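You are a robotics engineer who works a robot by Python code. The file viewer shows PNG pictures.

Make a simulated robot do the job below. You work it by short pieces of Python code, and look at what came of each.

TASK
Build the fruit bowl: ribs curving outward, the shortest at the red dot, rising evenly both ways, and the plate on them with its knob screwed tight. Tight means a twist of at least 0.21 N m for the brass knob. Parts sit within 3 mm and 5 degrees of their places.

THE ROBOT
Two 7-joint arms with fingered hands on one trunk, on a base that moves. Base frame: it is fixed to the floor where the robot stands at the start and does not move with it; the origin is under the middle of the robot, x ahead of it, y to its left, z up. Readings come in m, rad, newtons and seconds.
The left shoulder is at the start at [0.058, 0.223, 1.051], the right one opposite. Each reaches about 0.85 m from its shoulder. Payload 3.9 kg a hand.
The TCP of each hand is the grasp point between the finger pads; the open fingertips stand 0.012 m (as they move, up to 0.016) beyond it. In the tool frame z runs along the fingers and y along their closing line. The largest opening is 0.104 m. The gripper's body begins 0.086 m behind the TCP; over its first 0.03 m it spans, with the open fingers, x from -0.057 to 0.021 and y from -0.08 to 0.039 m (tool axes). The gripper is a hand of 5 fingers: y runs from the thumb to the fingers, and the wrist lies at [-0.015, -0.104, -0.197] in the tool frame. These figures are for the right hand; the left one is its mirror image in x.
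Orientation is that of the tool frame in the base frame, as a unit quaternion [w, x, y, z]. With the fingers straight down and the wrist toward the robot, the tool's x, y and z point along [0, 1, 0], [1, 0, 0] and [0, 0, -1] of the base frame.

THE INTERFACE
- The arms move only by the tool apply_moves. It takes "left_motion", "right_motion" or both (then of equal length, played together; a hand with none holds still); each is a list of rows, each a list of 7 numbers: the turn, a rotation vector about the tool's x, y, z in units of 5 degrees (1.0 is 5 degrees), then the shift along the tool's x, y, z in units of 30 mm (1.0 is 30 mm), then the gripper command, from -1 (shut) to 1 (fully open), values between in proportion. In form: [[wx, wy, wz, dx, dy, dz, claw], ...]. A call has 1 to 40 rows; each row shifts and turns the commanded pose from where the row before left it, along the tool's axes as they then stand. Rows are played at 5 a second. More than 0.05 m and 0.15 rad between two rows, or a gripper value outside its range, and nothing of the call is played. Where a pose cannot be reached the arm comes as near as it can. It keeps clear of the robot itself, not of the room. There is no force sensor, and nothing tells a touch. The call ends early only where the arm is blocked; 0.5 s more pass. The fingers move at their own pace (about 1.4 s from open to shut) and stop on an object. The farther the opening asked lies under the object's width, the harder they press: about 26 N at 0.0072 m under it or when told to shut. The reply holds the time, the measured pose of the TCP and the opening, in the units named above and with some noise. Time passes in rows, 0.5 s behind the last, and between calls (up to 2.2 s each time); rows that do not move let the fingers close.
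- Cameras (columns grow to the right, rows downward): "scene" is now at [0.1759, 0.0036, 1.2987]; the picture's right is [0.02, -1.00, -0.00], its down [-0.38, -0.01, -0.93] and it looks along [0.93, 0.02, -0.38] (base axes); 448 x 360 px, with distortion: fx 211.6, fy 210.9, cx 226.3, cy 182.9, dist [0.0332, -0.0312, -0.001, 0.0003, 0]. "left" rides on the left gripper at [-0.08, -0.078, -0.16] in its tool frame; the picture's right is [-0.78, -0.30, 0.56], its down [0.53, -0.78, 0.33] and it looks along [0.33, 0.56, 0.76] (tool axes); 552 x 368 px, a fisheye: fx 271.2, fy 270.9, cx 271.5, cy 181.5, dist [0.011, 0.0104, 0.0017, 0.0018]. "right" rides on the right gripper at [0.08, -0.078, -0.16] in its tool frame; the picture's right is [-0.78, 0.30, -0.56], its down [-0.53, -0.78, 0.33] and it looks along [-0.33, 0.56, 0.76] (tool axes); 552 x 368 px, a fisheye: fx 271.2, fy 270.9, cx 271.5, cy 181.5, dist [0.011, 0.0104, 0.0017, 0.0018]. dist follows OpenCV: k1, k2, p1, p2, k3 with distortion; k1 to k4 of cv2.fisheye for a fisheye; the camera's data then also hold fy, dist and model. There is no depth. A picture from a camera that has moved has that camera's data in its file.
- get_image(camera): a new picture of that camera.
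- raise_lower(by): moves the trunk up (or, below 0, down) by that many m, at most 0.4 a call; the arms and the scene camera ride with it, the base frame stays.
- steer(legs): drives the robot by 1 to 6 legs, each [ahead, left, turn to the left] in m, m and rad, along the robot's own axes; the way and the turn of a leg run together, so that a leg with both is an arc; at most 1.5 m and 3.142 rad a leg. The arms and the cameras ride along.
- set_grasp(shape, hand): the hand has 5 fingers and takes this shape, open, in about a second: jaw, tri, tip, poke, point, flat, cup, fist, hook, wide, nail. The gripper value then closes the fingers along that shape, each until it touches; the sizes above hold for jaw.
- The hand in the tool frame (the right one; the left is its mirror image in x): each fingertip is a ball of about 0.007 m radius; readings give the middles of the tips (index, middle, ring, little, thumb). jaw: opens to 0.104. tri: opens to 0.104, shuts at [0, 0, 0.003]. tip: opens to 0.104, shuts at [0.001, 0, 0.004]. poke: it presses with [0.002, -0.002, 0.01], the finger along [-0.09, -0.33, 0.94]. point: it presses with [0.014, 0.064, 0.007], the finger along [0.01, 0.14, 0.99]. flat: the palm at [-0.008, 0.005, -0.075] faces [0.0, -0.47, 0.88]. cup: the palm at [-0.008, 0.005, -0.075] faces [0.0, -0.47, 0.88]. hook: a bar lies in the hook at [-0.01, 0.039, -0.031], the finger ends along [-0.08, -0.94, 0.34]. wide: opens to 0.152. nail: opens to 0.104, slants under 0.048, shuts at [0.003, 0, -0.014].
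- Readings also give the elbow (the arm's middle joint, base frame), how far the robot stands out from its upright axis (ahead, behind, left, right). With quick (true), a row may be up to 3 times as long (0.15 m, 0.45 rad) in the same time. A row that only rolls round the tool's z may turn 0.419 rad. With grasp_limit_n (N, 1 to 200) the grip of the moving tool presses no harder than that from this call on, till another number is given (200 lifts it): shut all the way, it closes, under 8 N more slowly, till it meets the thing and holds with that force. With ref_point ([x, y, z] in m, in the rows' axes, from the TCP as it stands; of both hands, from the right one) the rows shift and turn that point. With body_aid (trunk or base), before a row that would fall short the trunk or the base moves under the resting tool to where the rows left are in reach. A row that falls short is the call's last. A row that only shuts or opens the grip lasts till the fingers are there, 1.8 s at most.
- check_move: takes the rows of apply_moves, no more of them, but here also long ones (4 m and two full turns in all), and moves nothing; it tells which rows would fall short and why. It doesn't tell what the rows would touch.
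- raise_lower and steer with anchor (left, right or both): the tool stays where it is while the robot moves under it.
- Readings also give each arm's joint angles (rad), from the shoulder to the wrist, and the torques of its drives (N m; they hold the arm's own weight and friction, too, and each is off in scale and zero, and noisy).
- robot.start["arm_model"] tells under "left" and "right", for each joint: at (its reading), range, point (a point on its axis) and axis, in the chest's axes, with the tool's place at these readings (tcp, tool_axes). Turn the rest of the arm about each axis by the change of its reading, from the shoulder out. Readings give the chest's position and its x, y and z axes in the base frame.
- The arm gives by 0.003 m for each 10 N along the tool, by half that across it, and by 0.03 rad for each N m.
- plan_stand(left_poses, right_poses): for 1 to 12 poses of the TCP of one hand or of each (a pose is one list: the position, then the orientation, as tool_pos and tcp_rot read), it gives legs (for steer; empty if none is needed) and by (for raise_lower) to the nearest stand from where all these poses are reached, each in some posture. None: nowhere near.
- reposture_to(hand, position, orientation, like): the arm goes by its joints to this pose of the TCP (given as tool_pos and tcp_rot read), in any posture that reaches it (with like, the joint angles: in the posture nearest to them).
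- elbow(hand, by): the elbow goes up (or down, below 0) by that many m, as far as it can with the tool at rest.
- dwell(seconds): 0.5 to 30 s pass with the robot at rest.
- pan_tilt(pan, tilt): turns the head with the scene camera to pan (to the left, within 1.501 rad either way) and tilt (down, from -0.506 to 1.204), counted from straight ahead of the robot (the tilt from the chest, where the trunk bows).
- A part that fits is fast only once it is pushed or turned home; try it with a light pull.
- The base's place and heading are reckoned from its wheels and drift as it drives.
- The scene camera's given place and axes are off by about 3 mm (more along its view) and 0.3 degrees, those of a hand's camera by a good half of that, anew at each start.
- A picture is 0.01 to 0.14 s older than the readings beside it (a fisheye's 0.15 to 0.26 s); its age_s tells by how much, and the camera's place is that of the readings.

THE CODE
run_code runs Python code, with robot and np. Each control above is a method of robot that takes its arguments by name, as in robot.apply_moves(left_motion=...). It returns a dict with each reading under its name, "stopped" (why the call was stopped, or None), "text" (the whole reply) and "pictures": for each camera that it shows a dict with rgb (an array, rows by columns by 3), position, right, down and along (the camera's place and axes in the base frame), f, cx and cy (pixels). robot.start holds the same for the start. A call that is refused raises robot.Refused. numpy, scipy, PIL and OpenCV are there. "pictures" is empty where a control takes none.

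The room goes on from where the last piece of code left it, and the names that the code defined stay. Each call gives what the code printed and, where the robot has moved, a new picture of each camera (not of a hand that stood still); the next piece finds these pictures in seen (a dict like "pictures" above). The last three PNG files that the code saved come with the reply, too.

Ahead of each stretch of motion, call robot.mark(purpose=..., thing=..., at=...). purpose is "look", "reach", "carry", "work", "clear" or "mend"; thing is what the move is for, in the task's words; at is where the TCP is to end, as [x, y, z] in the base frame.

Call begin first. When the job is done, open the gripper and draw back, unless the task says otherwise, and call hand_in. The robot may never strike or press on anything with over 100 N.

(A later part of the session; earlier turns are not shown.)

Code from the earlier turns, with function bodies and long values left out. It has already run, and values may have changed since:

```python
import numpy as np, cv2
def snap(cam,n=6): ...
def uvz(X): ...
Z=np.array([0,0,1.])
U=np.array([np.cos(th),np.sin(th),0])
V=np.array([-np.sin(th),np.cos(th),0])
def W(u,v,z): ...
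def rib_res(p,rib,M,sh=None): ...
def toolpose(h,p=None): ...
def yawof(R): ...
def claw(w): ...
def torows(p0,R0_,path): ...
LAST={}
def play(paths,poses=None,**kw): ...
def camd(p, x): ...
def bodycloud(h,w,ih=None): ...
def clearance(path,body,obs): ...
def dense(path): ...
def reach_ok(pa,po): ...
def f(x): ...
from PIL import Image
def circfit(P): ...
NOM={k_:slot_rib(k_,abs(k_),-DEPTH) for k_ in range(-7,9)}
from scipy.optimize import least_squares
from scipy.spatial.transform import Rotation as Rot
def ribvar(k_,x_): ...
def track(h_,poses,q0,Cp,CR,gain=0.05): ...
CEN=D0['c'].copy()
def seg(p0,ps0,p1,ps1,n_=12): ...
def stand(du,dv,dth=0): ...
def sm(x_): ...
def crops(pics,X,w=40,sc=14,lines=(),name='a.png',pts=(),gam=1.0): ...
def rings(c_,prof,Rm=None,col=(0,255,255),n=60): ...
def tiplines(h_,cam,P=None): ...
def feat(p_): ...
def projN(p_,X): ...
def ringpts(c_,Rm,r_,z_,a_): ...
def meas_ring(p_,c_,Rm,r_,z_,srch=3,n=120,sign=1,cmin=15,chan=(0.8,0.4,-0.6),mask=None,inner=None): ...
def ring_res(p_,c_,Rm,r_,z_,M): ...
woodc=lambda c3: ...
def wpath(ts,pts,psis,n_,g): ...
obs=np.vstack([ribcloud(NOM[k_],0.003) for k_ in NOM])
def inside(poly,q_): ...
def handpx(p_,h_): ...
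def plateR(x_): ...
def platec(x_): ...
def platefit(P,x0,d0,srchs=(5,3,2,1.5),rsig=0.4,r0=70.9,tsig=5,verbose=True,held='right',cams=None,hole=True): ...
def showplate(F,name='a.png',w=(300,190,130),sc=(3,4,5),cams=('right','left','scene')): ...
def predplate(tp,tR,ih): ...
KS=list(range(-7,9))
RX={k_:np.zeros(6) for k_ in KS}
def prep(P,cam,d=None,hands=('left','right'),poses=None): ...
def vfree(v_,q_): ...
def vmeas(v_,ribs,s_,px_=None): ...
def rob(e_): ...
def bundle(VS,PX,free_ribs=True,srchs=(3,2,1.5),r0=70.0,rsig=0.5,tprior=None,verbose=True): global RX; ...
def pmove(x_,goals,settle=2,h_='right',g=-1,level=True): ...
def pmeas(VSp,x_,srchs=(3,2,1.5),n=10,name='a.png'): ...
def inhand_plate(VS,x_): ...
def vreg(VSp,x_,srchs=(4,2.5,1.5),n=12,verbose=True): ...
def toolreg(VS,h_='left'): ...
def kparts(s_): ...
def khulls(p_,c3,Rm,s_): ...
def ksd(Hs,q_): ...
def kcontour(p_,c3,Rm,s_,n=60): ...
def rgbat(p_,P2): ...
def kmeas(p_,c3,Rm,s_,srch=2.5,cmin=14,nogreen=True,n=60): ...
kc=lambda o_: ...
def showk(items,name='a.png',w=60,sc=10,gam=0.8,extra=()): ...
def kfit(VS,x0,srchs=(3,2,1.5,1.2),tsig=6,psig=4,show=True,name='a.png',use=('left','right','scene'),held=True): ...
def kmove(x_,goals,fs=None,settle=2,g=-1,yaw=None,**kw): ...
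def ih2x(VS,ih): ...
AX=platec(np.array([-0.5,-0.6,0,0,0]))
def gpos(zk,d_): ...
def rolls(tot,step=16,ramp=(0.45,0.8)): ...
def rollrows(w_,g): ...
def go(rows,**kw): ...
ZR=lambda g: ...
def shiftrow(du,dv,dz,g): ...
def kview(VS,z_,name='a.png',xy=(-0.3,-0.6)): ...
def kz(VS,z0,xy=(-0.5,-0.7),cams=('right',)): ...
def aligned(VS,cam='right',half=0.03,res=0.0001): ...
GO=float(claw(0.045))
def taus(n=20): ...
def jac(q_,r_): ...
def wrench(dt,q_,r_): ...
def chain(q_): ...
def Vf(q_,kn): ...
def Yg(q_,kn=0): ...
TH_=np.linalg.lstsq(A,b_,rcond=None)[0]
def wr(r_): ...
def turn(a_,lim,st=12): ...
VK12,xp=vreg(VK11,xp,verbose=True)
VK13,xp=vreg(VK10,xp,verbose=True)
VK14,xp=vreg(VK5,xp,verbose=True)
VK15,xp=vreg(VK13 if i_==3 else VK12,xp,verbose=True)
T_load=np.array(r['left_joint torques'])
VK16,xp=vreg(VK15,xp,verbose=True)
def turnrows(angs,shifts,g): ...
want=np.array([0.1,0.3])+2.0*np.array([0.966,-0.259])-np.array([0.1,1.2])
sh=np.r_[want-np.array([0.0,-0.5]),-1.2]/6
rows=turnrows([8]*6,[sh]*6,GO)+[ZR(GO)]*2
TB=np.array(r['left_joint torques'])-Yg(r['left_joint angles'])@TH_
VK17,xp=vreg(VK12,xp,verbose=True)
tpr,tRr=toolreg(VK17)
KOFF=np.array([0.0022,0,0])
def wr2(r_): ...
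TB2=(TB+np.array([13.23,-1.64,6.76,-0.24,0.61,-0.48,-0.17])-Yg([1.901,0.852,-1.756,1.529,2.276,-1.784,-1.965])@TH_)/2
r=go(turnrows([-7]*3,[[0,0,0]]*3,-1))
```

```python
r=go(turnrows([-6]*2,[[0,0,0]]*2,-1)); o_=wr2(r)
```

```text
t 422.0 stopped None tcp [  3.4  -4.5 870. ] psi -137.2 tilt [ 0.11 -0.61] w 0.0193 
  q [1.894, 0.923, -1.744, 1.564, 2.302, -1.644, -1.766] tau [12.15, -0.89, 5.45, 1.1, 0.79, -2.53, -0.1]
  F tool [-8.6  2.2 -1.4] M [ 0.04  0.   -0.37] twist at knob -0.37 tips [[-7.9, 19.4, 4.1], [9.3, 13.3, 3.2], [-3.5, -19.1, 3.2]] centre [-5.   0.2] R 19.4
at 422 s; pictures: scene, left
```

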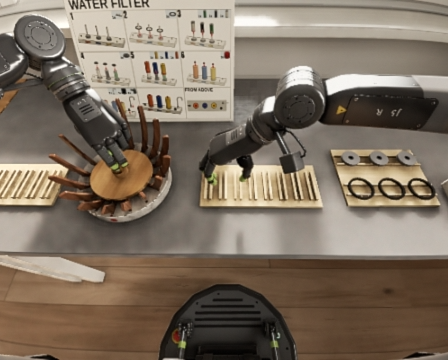

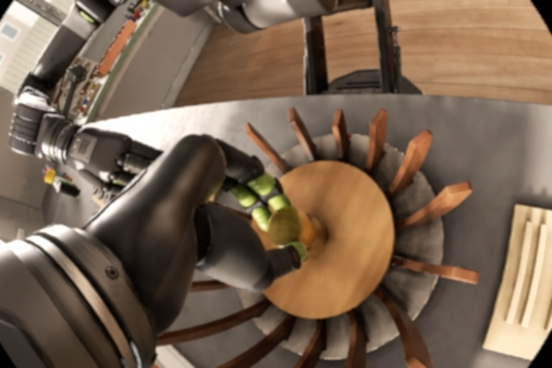

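```python
r=go(turnrows([-5]*2,[[0,0,0]]*2,-1)); o_=wr2(r)
T_load=np.array(r['left_joint torques'])
VK18,xp=vreg(VK16,xp,verbose=True)
print(kz(VK18,840.3))
Image.fromarray(np.hstack([aligned(VK13),aligned(VK16),aligned(VK18)])).save('a.png')
```

```text
t 423.0 stopped None tcp [ -3.4  -9.1 873. ] psi -147.7 tilt [-0.31 -0.54] w 0.0085 
  q [1.902, 0.866, -1.758, 1.539, 2.299, -1.731, -1.895] tau [13.34, 1.78, 4.69, -3.6, -2.51, -1.25, -0.16]
  F tool [ -7.4 -12.4   3. ] M [ 0.04  0.   -0.12] twist at knob -0.06 tips [[-8.8, 11.9, 4.2], [8.0, 10.7, 3.9], [8.7, 4.4, -6.2]] centre [-0.7  6.5] R 9.7
   left 1 [ 1.29  0.76 -2.32 -0.12 -0.17  0.12] bias -0.19 ribs 301 0.26 disc 9 -0.73 rim 66 0.04
   right 1 [ 0.39  2.57 -0.82 -0.05  0.22  0.22] bias -0.18 ribs 282 0.14 disc 0  rim 89 0.10
   scene 1 [ 0.75  2.92  0.18  0.06 -0.19  0.24] bias -0.09 ribs 394 0.17 disc 1 -0.00 rim 59 0.05
plate h [ -0.32  -0.2  816.97  -0.21   0.14  70.04] sd [0.07 0.09 0.12 0.11 0.11 0.04]
[838.64]
at 423 s; pictures: scene, left, a.png
```

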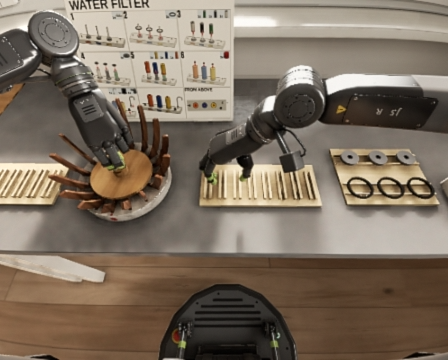

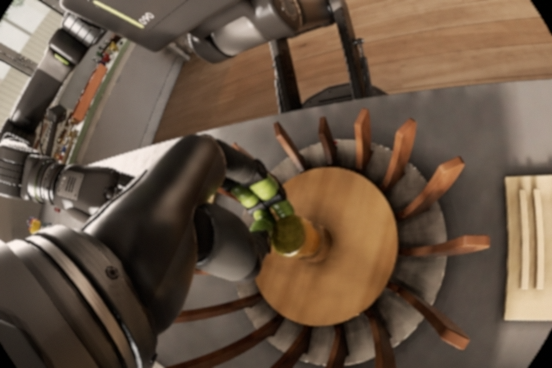

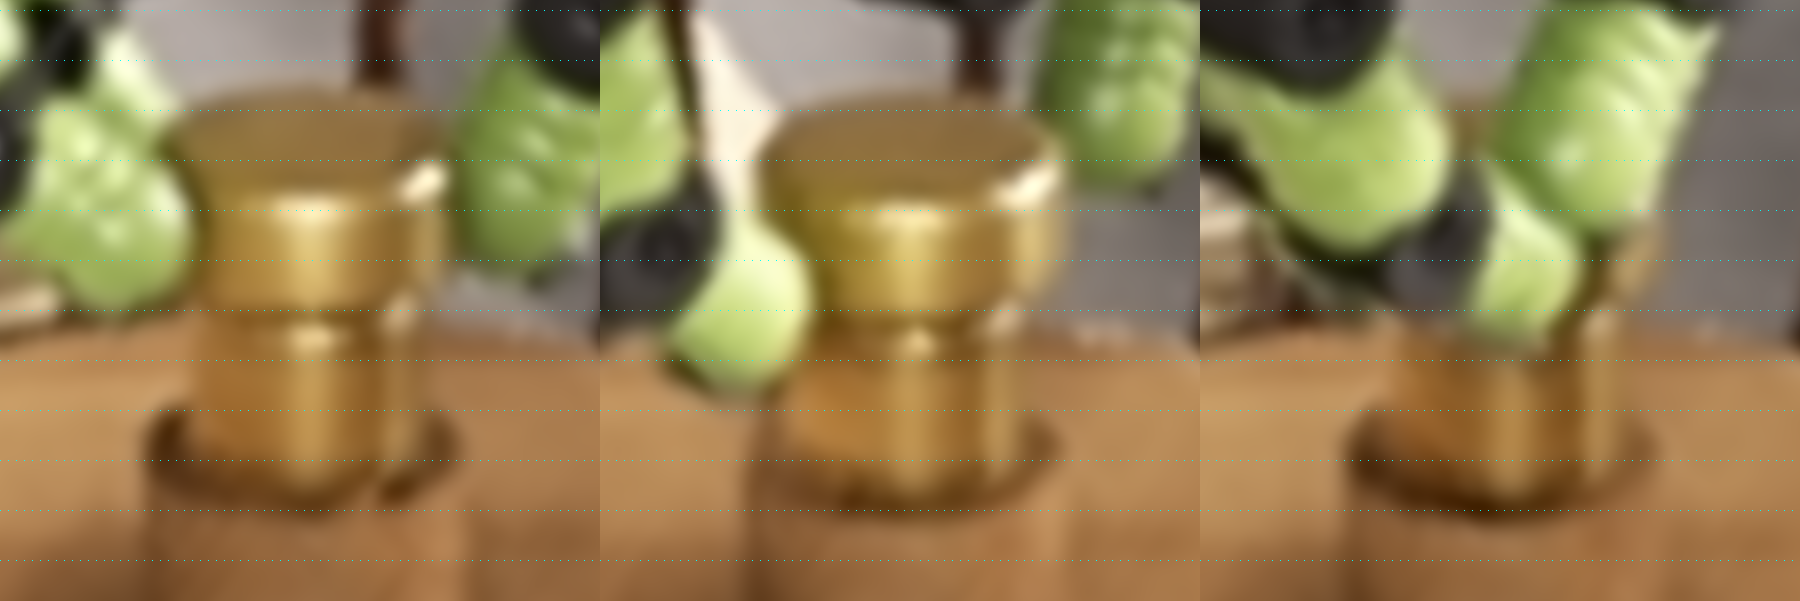

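```python
robot.mark(purpose='mend',thing='brass knob: regrip after the thumb slipped off, to check it is tight',at=list(map(float,np.r_[AX[:2],0.869])))
r=go([[0,0,0,0,0,-6/30,GO],[0,0,0,0,0,-8/30,GO],ZR(GO)]); print(np.array(r['left_fingertips'])[[0,1,4]].tolist()); wr(r)
VK19,xp=vreg(VK16,xp,verbose=True)
print(kz(VK19,840.3))
Image.fromarray(np.hstack([aligned(VK13),aligned(VK16),aligned(VK19)])).save('a.png')
```

```text
t 424.1 stopped None tcp [  0.9  -1.9 883.5] psi -147.7 tilt [-0.22 -0.19] w 0.0458 
  q [1.92, 0.867, -1.745, 1.527, 2.302, -1.765, -1.885] tau [13.73, -2.12, 6.61, -0.44, 0.65, -0.39, -0.11]
[[-0.0097, 0.0288, 0.0036], [0.0085, 0.0298, 0.0041], [-0.0007, -0.032, 0.0033]]
  wrench F [0.2 0.5 0.5] M [ 0.02  0.01 -0.01] res [ 0.09 -0.31 -0.18 -0.1  -0.   -0.02  0.  ]
   left 1 [ 0.71  0.26 -1.15 -0.2   0.07  0.05] bias -0.12 ribs 324 0.23 disc 9 -0.56 rim 58 0.04
   right 1 [ 0.76  3.98 -0.6  -0.08  0.34  0.29] bias -0.14 ribs 286 0.14 disc 0  rim 93 0.13
   scene 1 [ 0.68  2.94  0.45  0.05 -0.2   0.16] bias -0.10 ribs 429 0.17 disc 2 -0.22 rim 66 0.07
plate h [ -0.33  -0.24 817.11  -0.25   0.32  70.05] sd [0.07 0.1  0.13 0.11 0.12 0.04]
[840.53]
at 424 s; pictures: scene, left, a.png
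```

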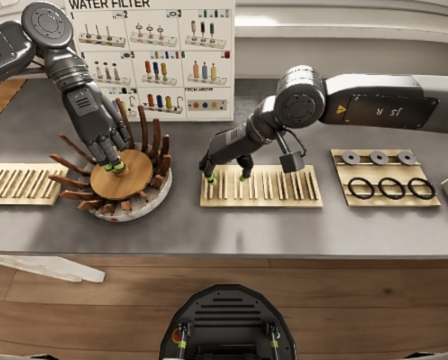

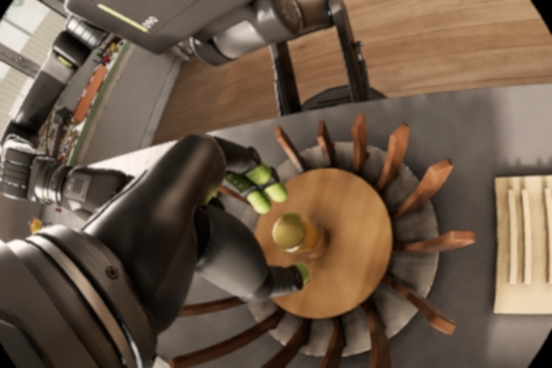

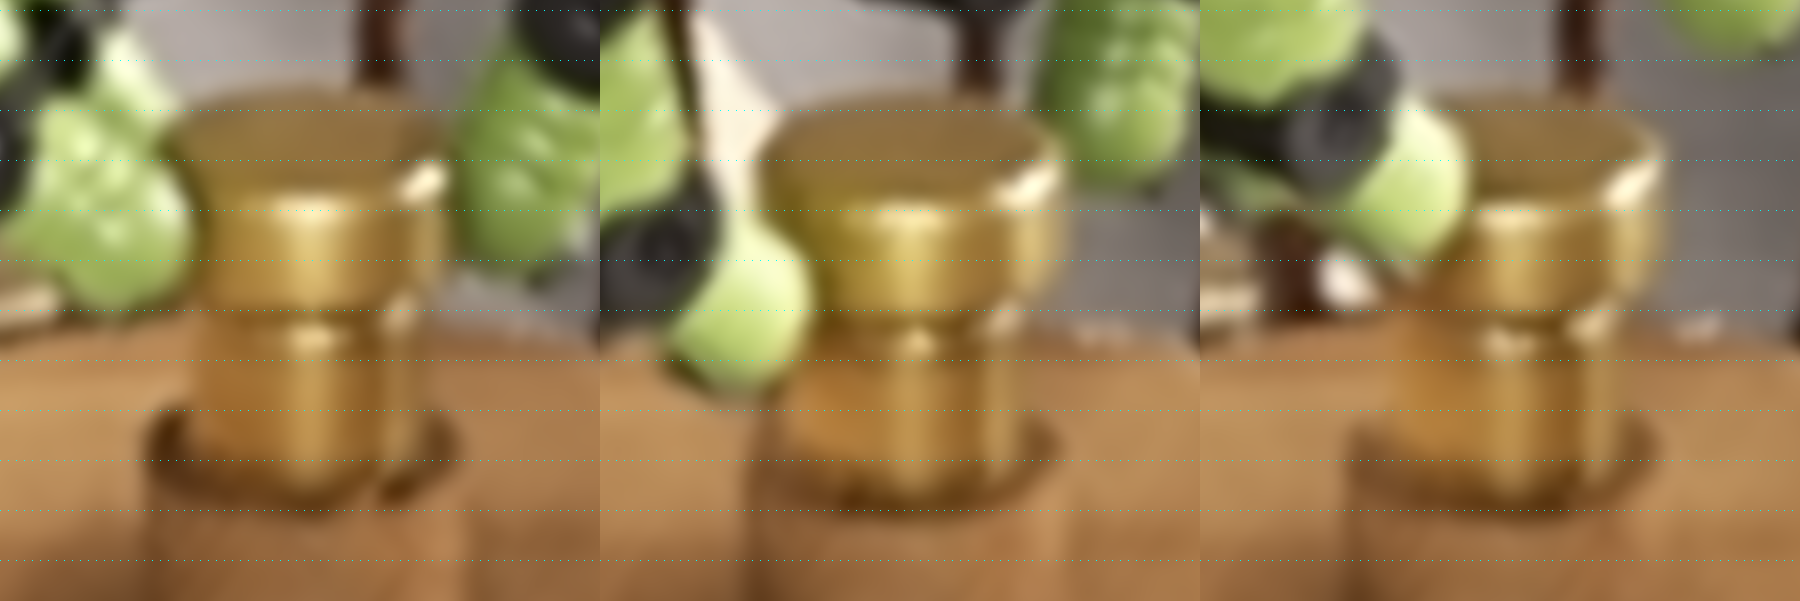

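```python
tp,tR=toolpose('left'); xs=-0.8*np.array([tR[:,0]@U,tR[:,0]@V])
r=go(turnrows([5,8,8,4],[np.r_[xs/4,-3],np.r_[xs/4,-5],np.r_[xs/4,-5],np.r_[xs/4,-1.7]],GO)+[ZR(GO)]); wr(r)
TB3=np.array(r['left_joint torques'])-Yg(r['left_joint angles'])@TH_
TB2=(2*TB2+TB3+np.array([13.73,-2.12,6.61,-0.44,0.65,-0.39,-0.11])-Yg([1.92,0.867,-1.745,1.527,2.302,-1.765,-1.885])@TH_)/4; print(TB2.round(2))
KOFF=np.array([0.0014,0,0])
robot.mark(purpose='work',thing='check that the brass knob is tight',at=list(map(float,np.r_[AX[:2],0.869])))
r=go([ZR(-1)]+turnrows([-6]*2,[[0,0,0]]*2,-1),grasp_limit_n=27); o_=wr2(r)
if o_[0]>-0.3 and abs(o_[3][0])<5.5:
    r=go(turnrows([-7],[[0,0,0]],-1)); o_=wr2(r)
```

```text
t 425.3 stopped None tcp [ -0.1  -0.7 869.1] psi -122.9 tilt [-0.12 -0.26] w 0.0452 
  q [1.909, 1.004, -1.765, 1.625, 2.313, -1.51, -1.581] tau [11.84, -2.01, 7.18, 0.18, 0.65, -0.07, -0.14]
  wrench F [-0.1 -0.  -0.8] M [ 0.01 -0.01 -0.02] res [-0.17  0.09  0.42  0.2  -0.04  0.    0.  ]
[-0.19 -0.12  0.08 -0.11 -0.08 -0.09 -0.03]
t 427.1 stopped None tcp [  1.7  -0.4 869.2] psi -134.6 tilt [-0.2  -0.53] w 0.0204 
  q [1.888, 0.941, -1.742, 1.571, 2.304, -1.628, -1.733] tau [13.27, -2.5, 6.94, 0.06, 0.89, -0.52, -0.15]
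  F tool [-0.5  0.7 -1.3] M [ 0.04  0.01 -0.08] twist at knob -0.08 tips [[-8.2, 17.7, 4.0], [9.9, 16.0, 3.0], [-2.4, -20.0, 3.3]] centre [-0.8 -0.5] R 19.6
t 427.8 stopped None tcp [  1.9  -1.1 869.6] psi -141.4 tilt [-0.09 -0.53] w 0.0204 
  q [1.913, 0.904, -1.773, 1.552, 2.309, -1.677, -1.829] tau [13.25, -1.59, 7.13, 0.51, 0.85, -0.99, -0.18]
  F tool [-2.3  1.1 -1.7] M [ 0.01 -0.02 -0.17] twist at knob -0.17 tips [[-8.2, 17.7, 4.0], [10.3, 14.7, 3.1], [-4.9, -20.2, 3.4]] centre [-1.7 -0.8] R 19.6
at 428 s; pictures: scene, left
```

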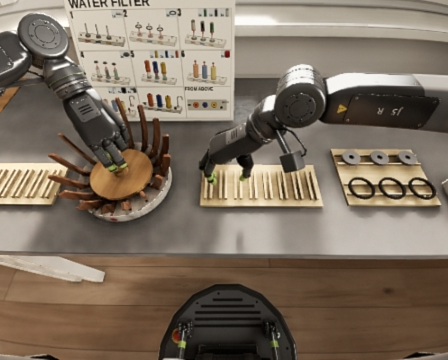

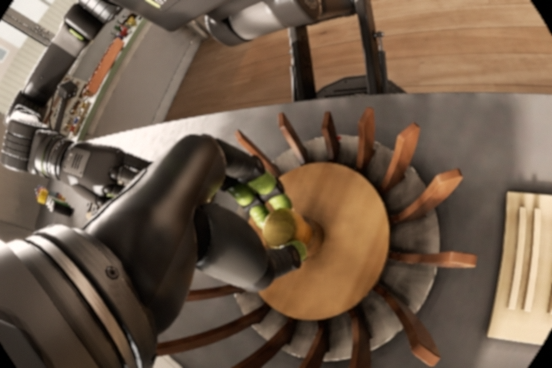

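```python
for i_ in range(3):
    tp,tR=toolpose('left'); ex_=np.array([tR[:,0]@U,tR[:,0]@V])
    s_=float(np.clip(0.4*(o_[3][0]-(o_[2][2,0]+1.5)),-0.8,0.8)); print('shift',round(s_,2))
    r=go(turnrows([-6],[np.r_[s_*ex_,0]],-1)); o_=wr2(r)
    if o_[0]<-0.3 or abs(o_[1][0])>10 or r['left_width']<0.017: break
```

```text
shift 0.68
t 428.5 stopped None tcp [  2.   -1.9 868.3] psi -147.2 tilt [-0.1  -0.29] w 0.0204 
  q [1.906, 0.874, -1.763, 1.538, 2.29, -1.728, -1.894] tau [12.62, -1.11, 6.27, 0.53, 0.85, -1.52, -0.4]
  F tool [-3.8  1.9 -0.7] M [-0.06  0.   -0.47] twist at knob -0.48 tips [[-8.5, 18.6, 3.8], [10.3, 14.7, 3.1], [-5.2, -19.8, 2.9]] centre [-2.6 -0.2] R 19.7
at 429 s; pictures: scene, left
```

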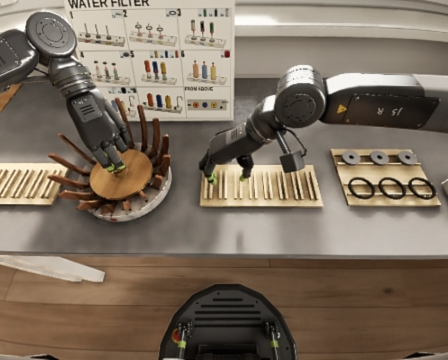

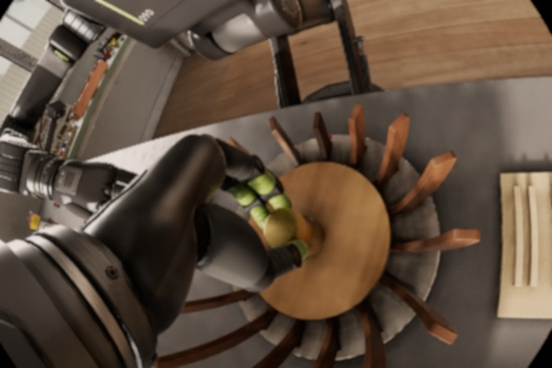

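```python
TL=[np.array(r['left_joint torques'])]
for i_ in range(4):
    r=robot.dwell(seconds=0.5); LAST['r']=r; TL.append(np.array(r['left_joint torques'])); print(r['left_joint torques']); o_=wr2(r)
    if abs(o_[1][0])>9 or r['left_width']<0.018: break
print(np.mean(TL,0).round(2))
```

```text
[12.91, -1.13, 5.83, 0.75, 0.7, -1.63, -0.31]
  F tool [-4.4  1.8 -0.6] M [-0.01 -0.01 -0.42] twist at knob -0.42 tips [[-8.5, 18.6, 3.8], [8.8, 15.2, 3.2], [-4.5, -19.8, 2.3]] centre [-3.2 -0.3] R 19.6
[12.96, -1.12, 5.89, 0.87, 0.73, -1.64, -0.34]
  F tool [-4.4  1.9 -0.7] M [-0.01 -0.01 -0.45] twist at knob -0.46 tips [[-8.5, 18.6, 3.8], [8.8, 15.2, 3.2], [-4.8, -19.9, 3.7]] centre [-3.2 -0.3] R 19.6
[12.74, -1.42, 5.76, 0.84, 0.73, -1.67, -0.34]
  F tool [-4.4  2.2 -0.3] M [-0.   -0.   -0.47] twist at knob -0.47 tips [[-8.5, 18.6, 3.8], [8.8, 15.2, 3.2], [-4.8, -19.9, 3.7]] centre [-3.2 -0.3] R 19.6
[12.89, -1.53, 5.71, 0.86, 0.73, -1.68, -0.34]
  F tool [-4.3  2.1 -0.5] M [ 0.01 -0.   -0.47] twist at knob -0.48 tips [[-8.5, 18.6, 3.8], [8.8, 15.2, 3.2], [-4.8, -19.9, 3.7]] centre [-3.2 -0.3] R 19.6
[12.82 -1.26  5.89  0.77  0.75 -1.63 -0.35]
at 431 s; pictures: scene
```

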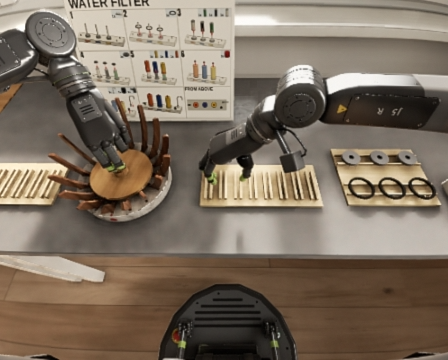

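```python
robot.mark(purpose='clear',thing='finished fruit bowl',at=list(map(float,W(-0.07,0.27,0.96))))
r=go([ZR(float(claw(0.052)))]); print(np.array(r['left_fingertips'])[[0,1,4]].tolist())
print('held twist by difference',wrench(np.mean(TL,0)-np.array(r['left_joint torques']),r['left_joint angles'],r)[0].round(2))
po={h_:toolpose(h_) for h_ in ('left','right')}
a0=uvz(po['left'][0]); b0_=uvz(po['right'][0]); ps0=yawof(po['left'][1]); psr=yawof(po['right'][1])
pathL=wpath([0,1,2,4,6,10,13,15],[a0,a0+[0,0,0.012],a0+[0,0,0.036],(-0.012,0.025,0.945),(-0.028,0.09,0.96),(-0.058,0.22,0.96),(-0.068,0.263,0.96),(-0.07,0.27,0.96)],[ps0,ps0,ps0+1,ps0+10,ps0+24,ps0+48,ps0+56,ps0+57],15,claw(0.052))
pathR=wpath([0,2,7,10,15],[b0_,b0_+[-0.002,-0.004,0.014],(-0.05,-0.315,0.915),(-0.055,-0.33,0.93),(-0.055,-0.33,0.93)],[psr]*5,15,claw(0.05))
print(clearance(dense(pathL),bodycloud('left',0.052),obs).min(),clearance(dense(pathR),bodycloud('right',0.05),obs).min())
pa={'left':pathL+[pathL[-1]],'right':pathR+[pathR[-1]]}
ok_=reach_ok(pa,po); print(ok_,r['left_width'])
if ok_ and r['left_width']>0.045:
    r=play(pa,po); print(r['stopped'])
```

```text
t 432.3 stopped None tcp [  0.5  -1.2 868.9] psi -147.9 tilt [-0.17 -0.42] w 0.0524 
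  q [1.904, 0.871, -1.763, 1.534, 2.29, -1.737, -1.906] tau [13.69, -2.1, 6.67, -0.21, 0.7, -0.39, -0.13]
[[-0.0081, 0.0328, 0.0048], [0.0086, 0.033, 0.0041], [0.0, -0.034, 0.0029]]
held twist by difference [-3.97  2.54 -0.07 -0.03 -0.   -0.47]
0.049569690357216915 0.07648634779377854
True 0.0524
left at [-68.3 270.  960.2] off mm [1.66 0.05 0.22] deg [ 0.03  0.1  -0.09] w 0.0524
right at [ -54.9 -329.4  929.5] off mm [ 0.12  0.58 -0.55] deg [ 0.07 -0.18  0.02] w 0.0494
None
at 436 s; pictures: scene, right, left
```

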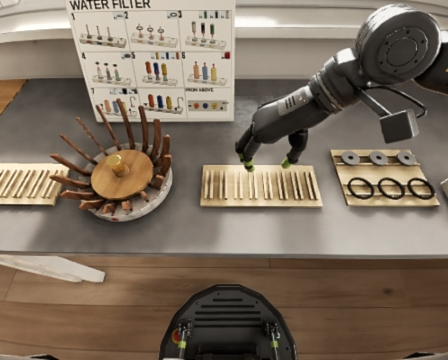

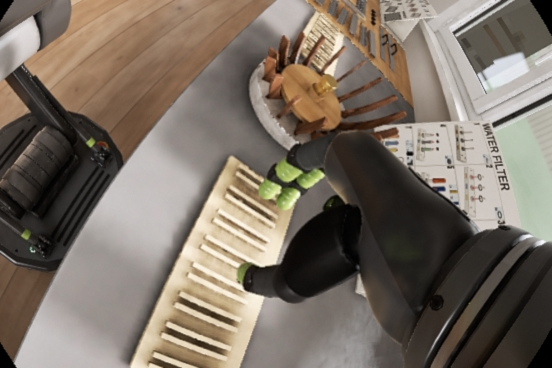

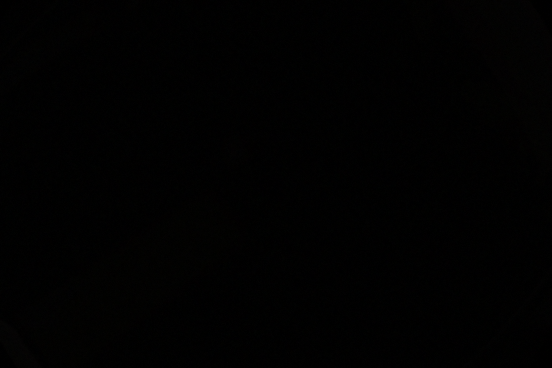

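```python
wr(r); print(r['left_joint angles'])
P={c_:snap(c_,12) for c_ in ('right','scene')}
pos={h_:toolpose(h_) for h_ in ('left','right')}
VF_=[prep(P[v_['cam']],v_['cam'],v_['d'],poses=pos) for v_ in VK19[1:]]
for v_ in VF_: v_['grp']=1; v_['plate']='h'; v_['hole']=False
PX={'h':xp.copy()}; bundle(VF_,PX,free_ribs=False,srchs=(3,2,1.5),rsig=0.05)
for v_ in VF_: v_['c']=camd(v_['p'],v_['d'])
print('knob z',kz(VF_,840.4,cams=('right','scene')))
ribs={k_:ribvar(k_,RX[k_]) for k_ in KS}
for k_ in KS:
    vs=[v_ for v_ in VF_+[VK19[0],VK14[0]] if k_ in v_['MM']]
    fun=lambda x2: np.concatenate([rob((rib_res(v_['c'],ribvar(k_,x2),v_['MM'][k_])-v_['bias'])/0.4) for v_ in vs]+[x2/np.array([2,0.5,2,3,2,1])])
    x_=least_squares(fun,RX[k_]).x; print(k_,'level',NOM[k_]['lv'],'shift',x_[:3].round(1),'turn',x_[3:].round(1),sum(len(v_['MM'][k_]) for v_ in vs))
crops([v_['c'] for v_ in VF_],np.r_[CEN[:2],0.85],w=(170,150),sc=(6,6))
```

```text
wrench F [0.1 0.8 0.9] M [ 0.04  0.06 -0.11] res [ 0.03 -0.83 -0.17 -0.21 -0.05 -0.05  0.  ]
[2.096, 1.45, -1.627, 1.243, 2.19, -1.953, -1.576]
   right 1 [ 0.3   3.26 -0.17 -0.1   0.34  0.2 ] bias -0.11 ribs 355 0.15 disc 1 -1.19 rim 73 0.12
   scene 1 [ 0.73  2.7   0.18 -0.1  -0.14  0.09] bias -0.13 ribs 512 0.18 disc 4 -0.37 rim 63 0.08
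plate h [ -0.32  -0.62 817.34  -0.25   0.52  70.02] sd [0.24 0.33 0.34 0.35 0.25 0.05]
knob z [839.96, 841.81]
-7 level 7 shift [ 0.6 -0.3 -0.4] turn [0.1 0.1 0.1] 182
-6 level 6 shift [-1.7  0.3 -0.8] turn [ 0.  -0.   0.1] 127
-5 level 5 shift [-0.1 -0.2  0.2] turn [ 0.1 -0.4  0.5] 69
-4 level 4 shift [ 1.2  0.3 -0.8] turn [ 0.  -0.6 -0.4] 79
-3 level 3 shift [1.2 0.  0. ] turn [-0.3 -0.5 -0.9] 70
-2 level 2 shift [-1.   0.1 -0.6] turn [-0.6  0.2 -0.6] 64
-1 level 1 shift [-0.1 -0.2  0.6] turn [1.2 0.5 1.2] 69
0 level 0 shift [-0.1 -0.3  0.8] turn [-0.5  0.7 -0.6] 53
1 level 1 shift [-0.6 -0.1  0.9] turn [ 0.9 -0.2 -0.1] 60
2 level 2 shift [-0.9 -0.1  0.7] turn [ 0.4 -0.1 -0. ] 100
3 level 3 shift [ 1.1  0.1 -0.1] turn [-0.7 -0.6 -0.8] 128
4 level 4 shift [ 1.4 -0.3  0.8] turn [-1.  -0.2 -1.9] 145
5 level 5 shift [0.7 0.  0.8] turn [0.5 0.2 0.4] 81
6 level 6 shift [-0.8  0.1 -1. ] turn [0.4 0.  0.8] 105
7 level 7 shift [ 0.  -0.1 -0.2] turn [-0.3  0.2  0.2] 122
8 level 8 shift [-0.5 -0.3 -0.2] turn [ 0.1 -0.4  0.2] 153
at 436 s; pictures: a.png
```

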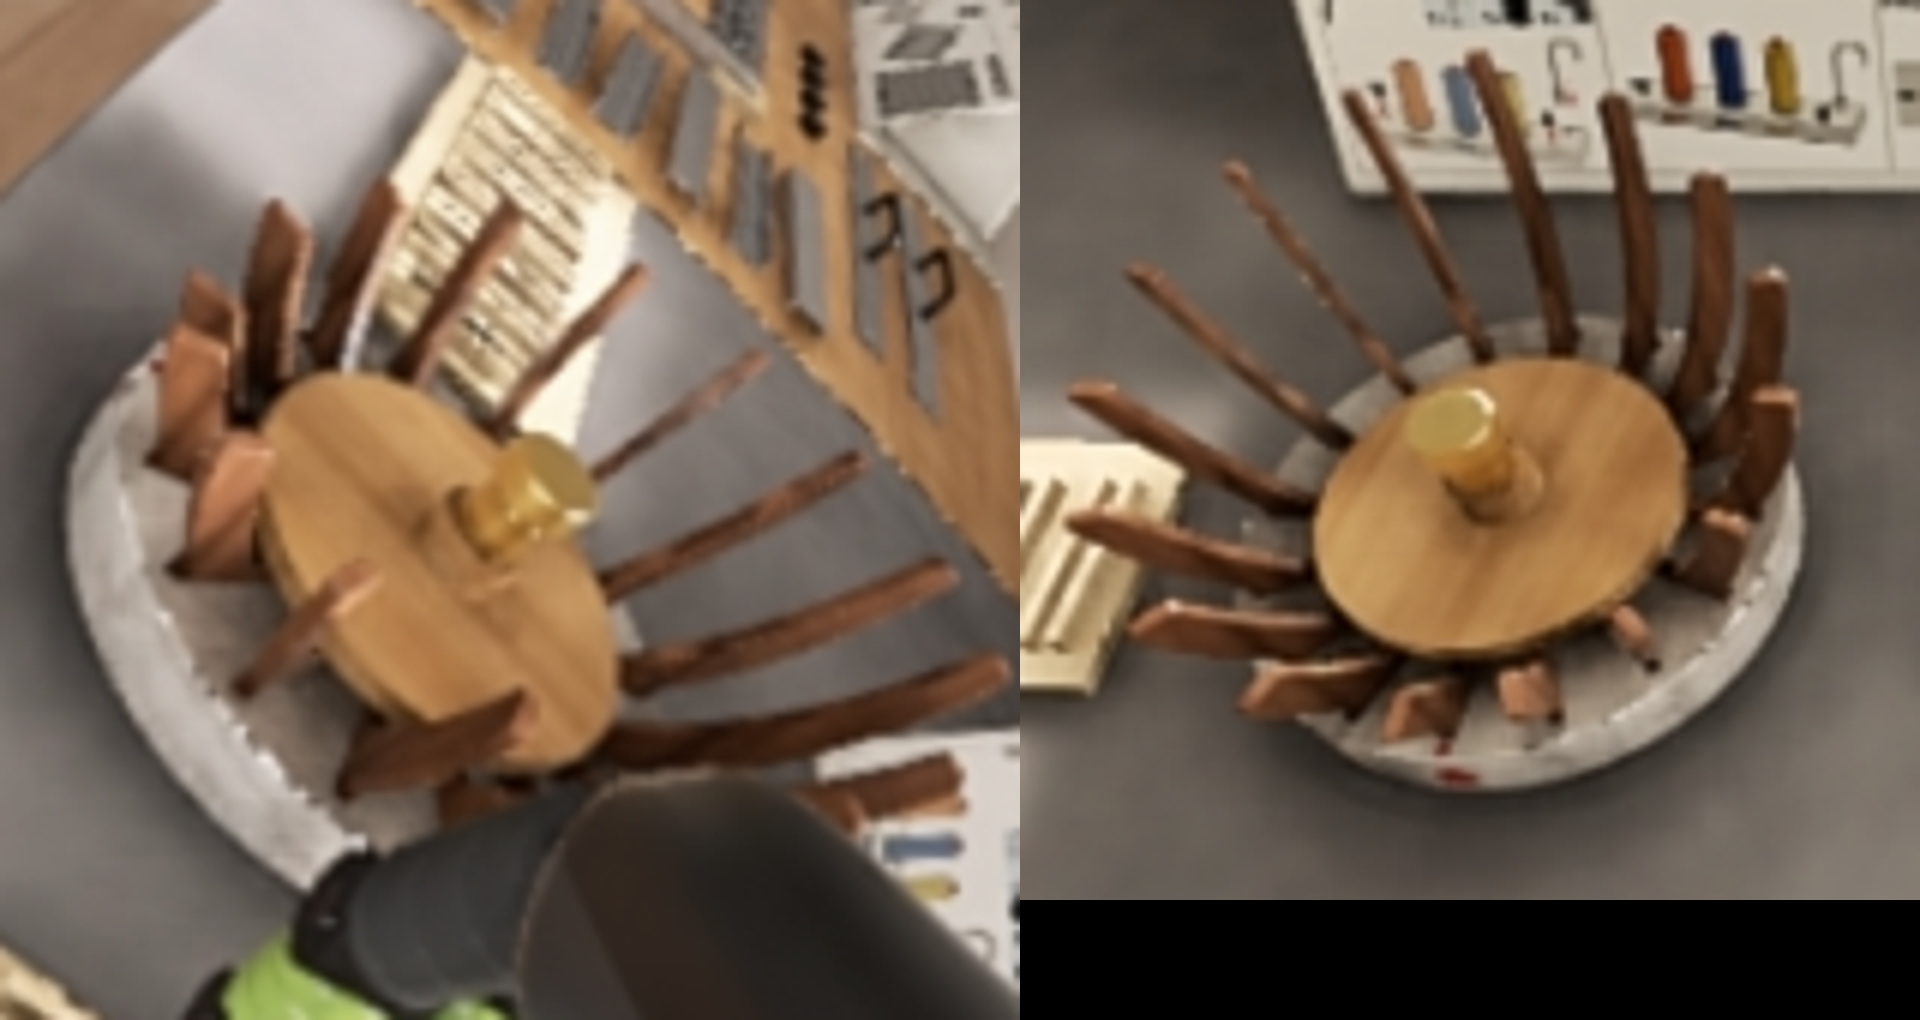

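Request:
hand_in()

```text
Handed in.
```

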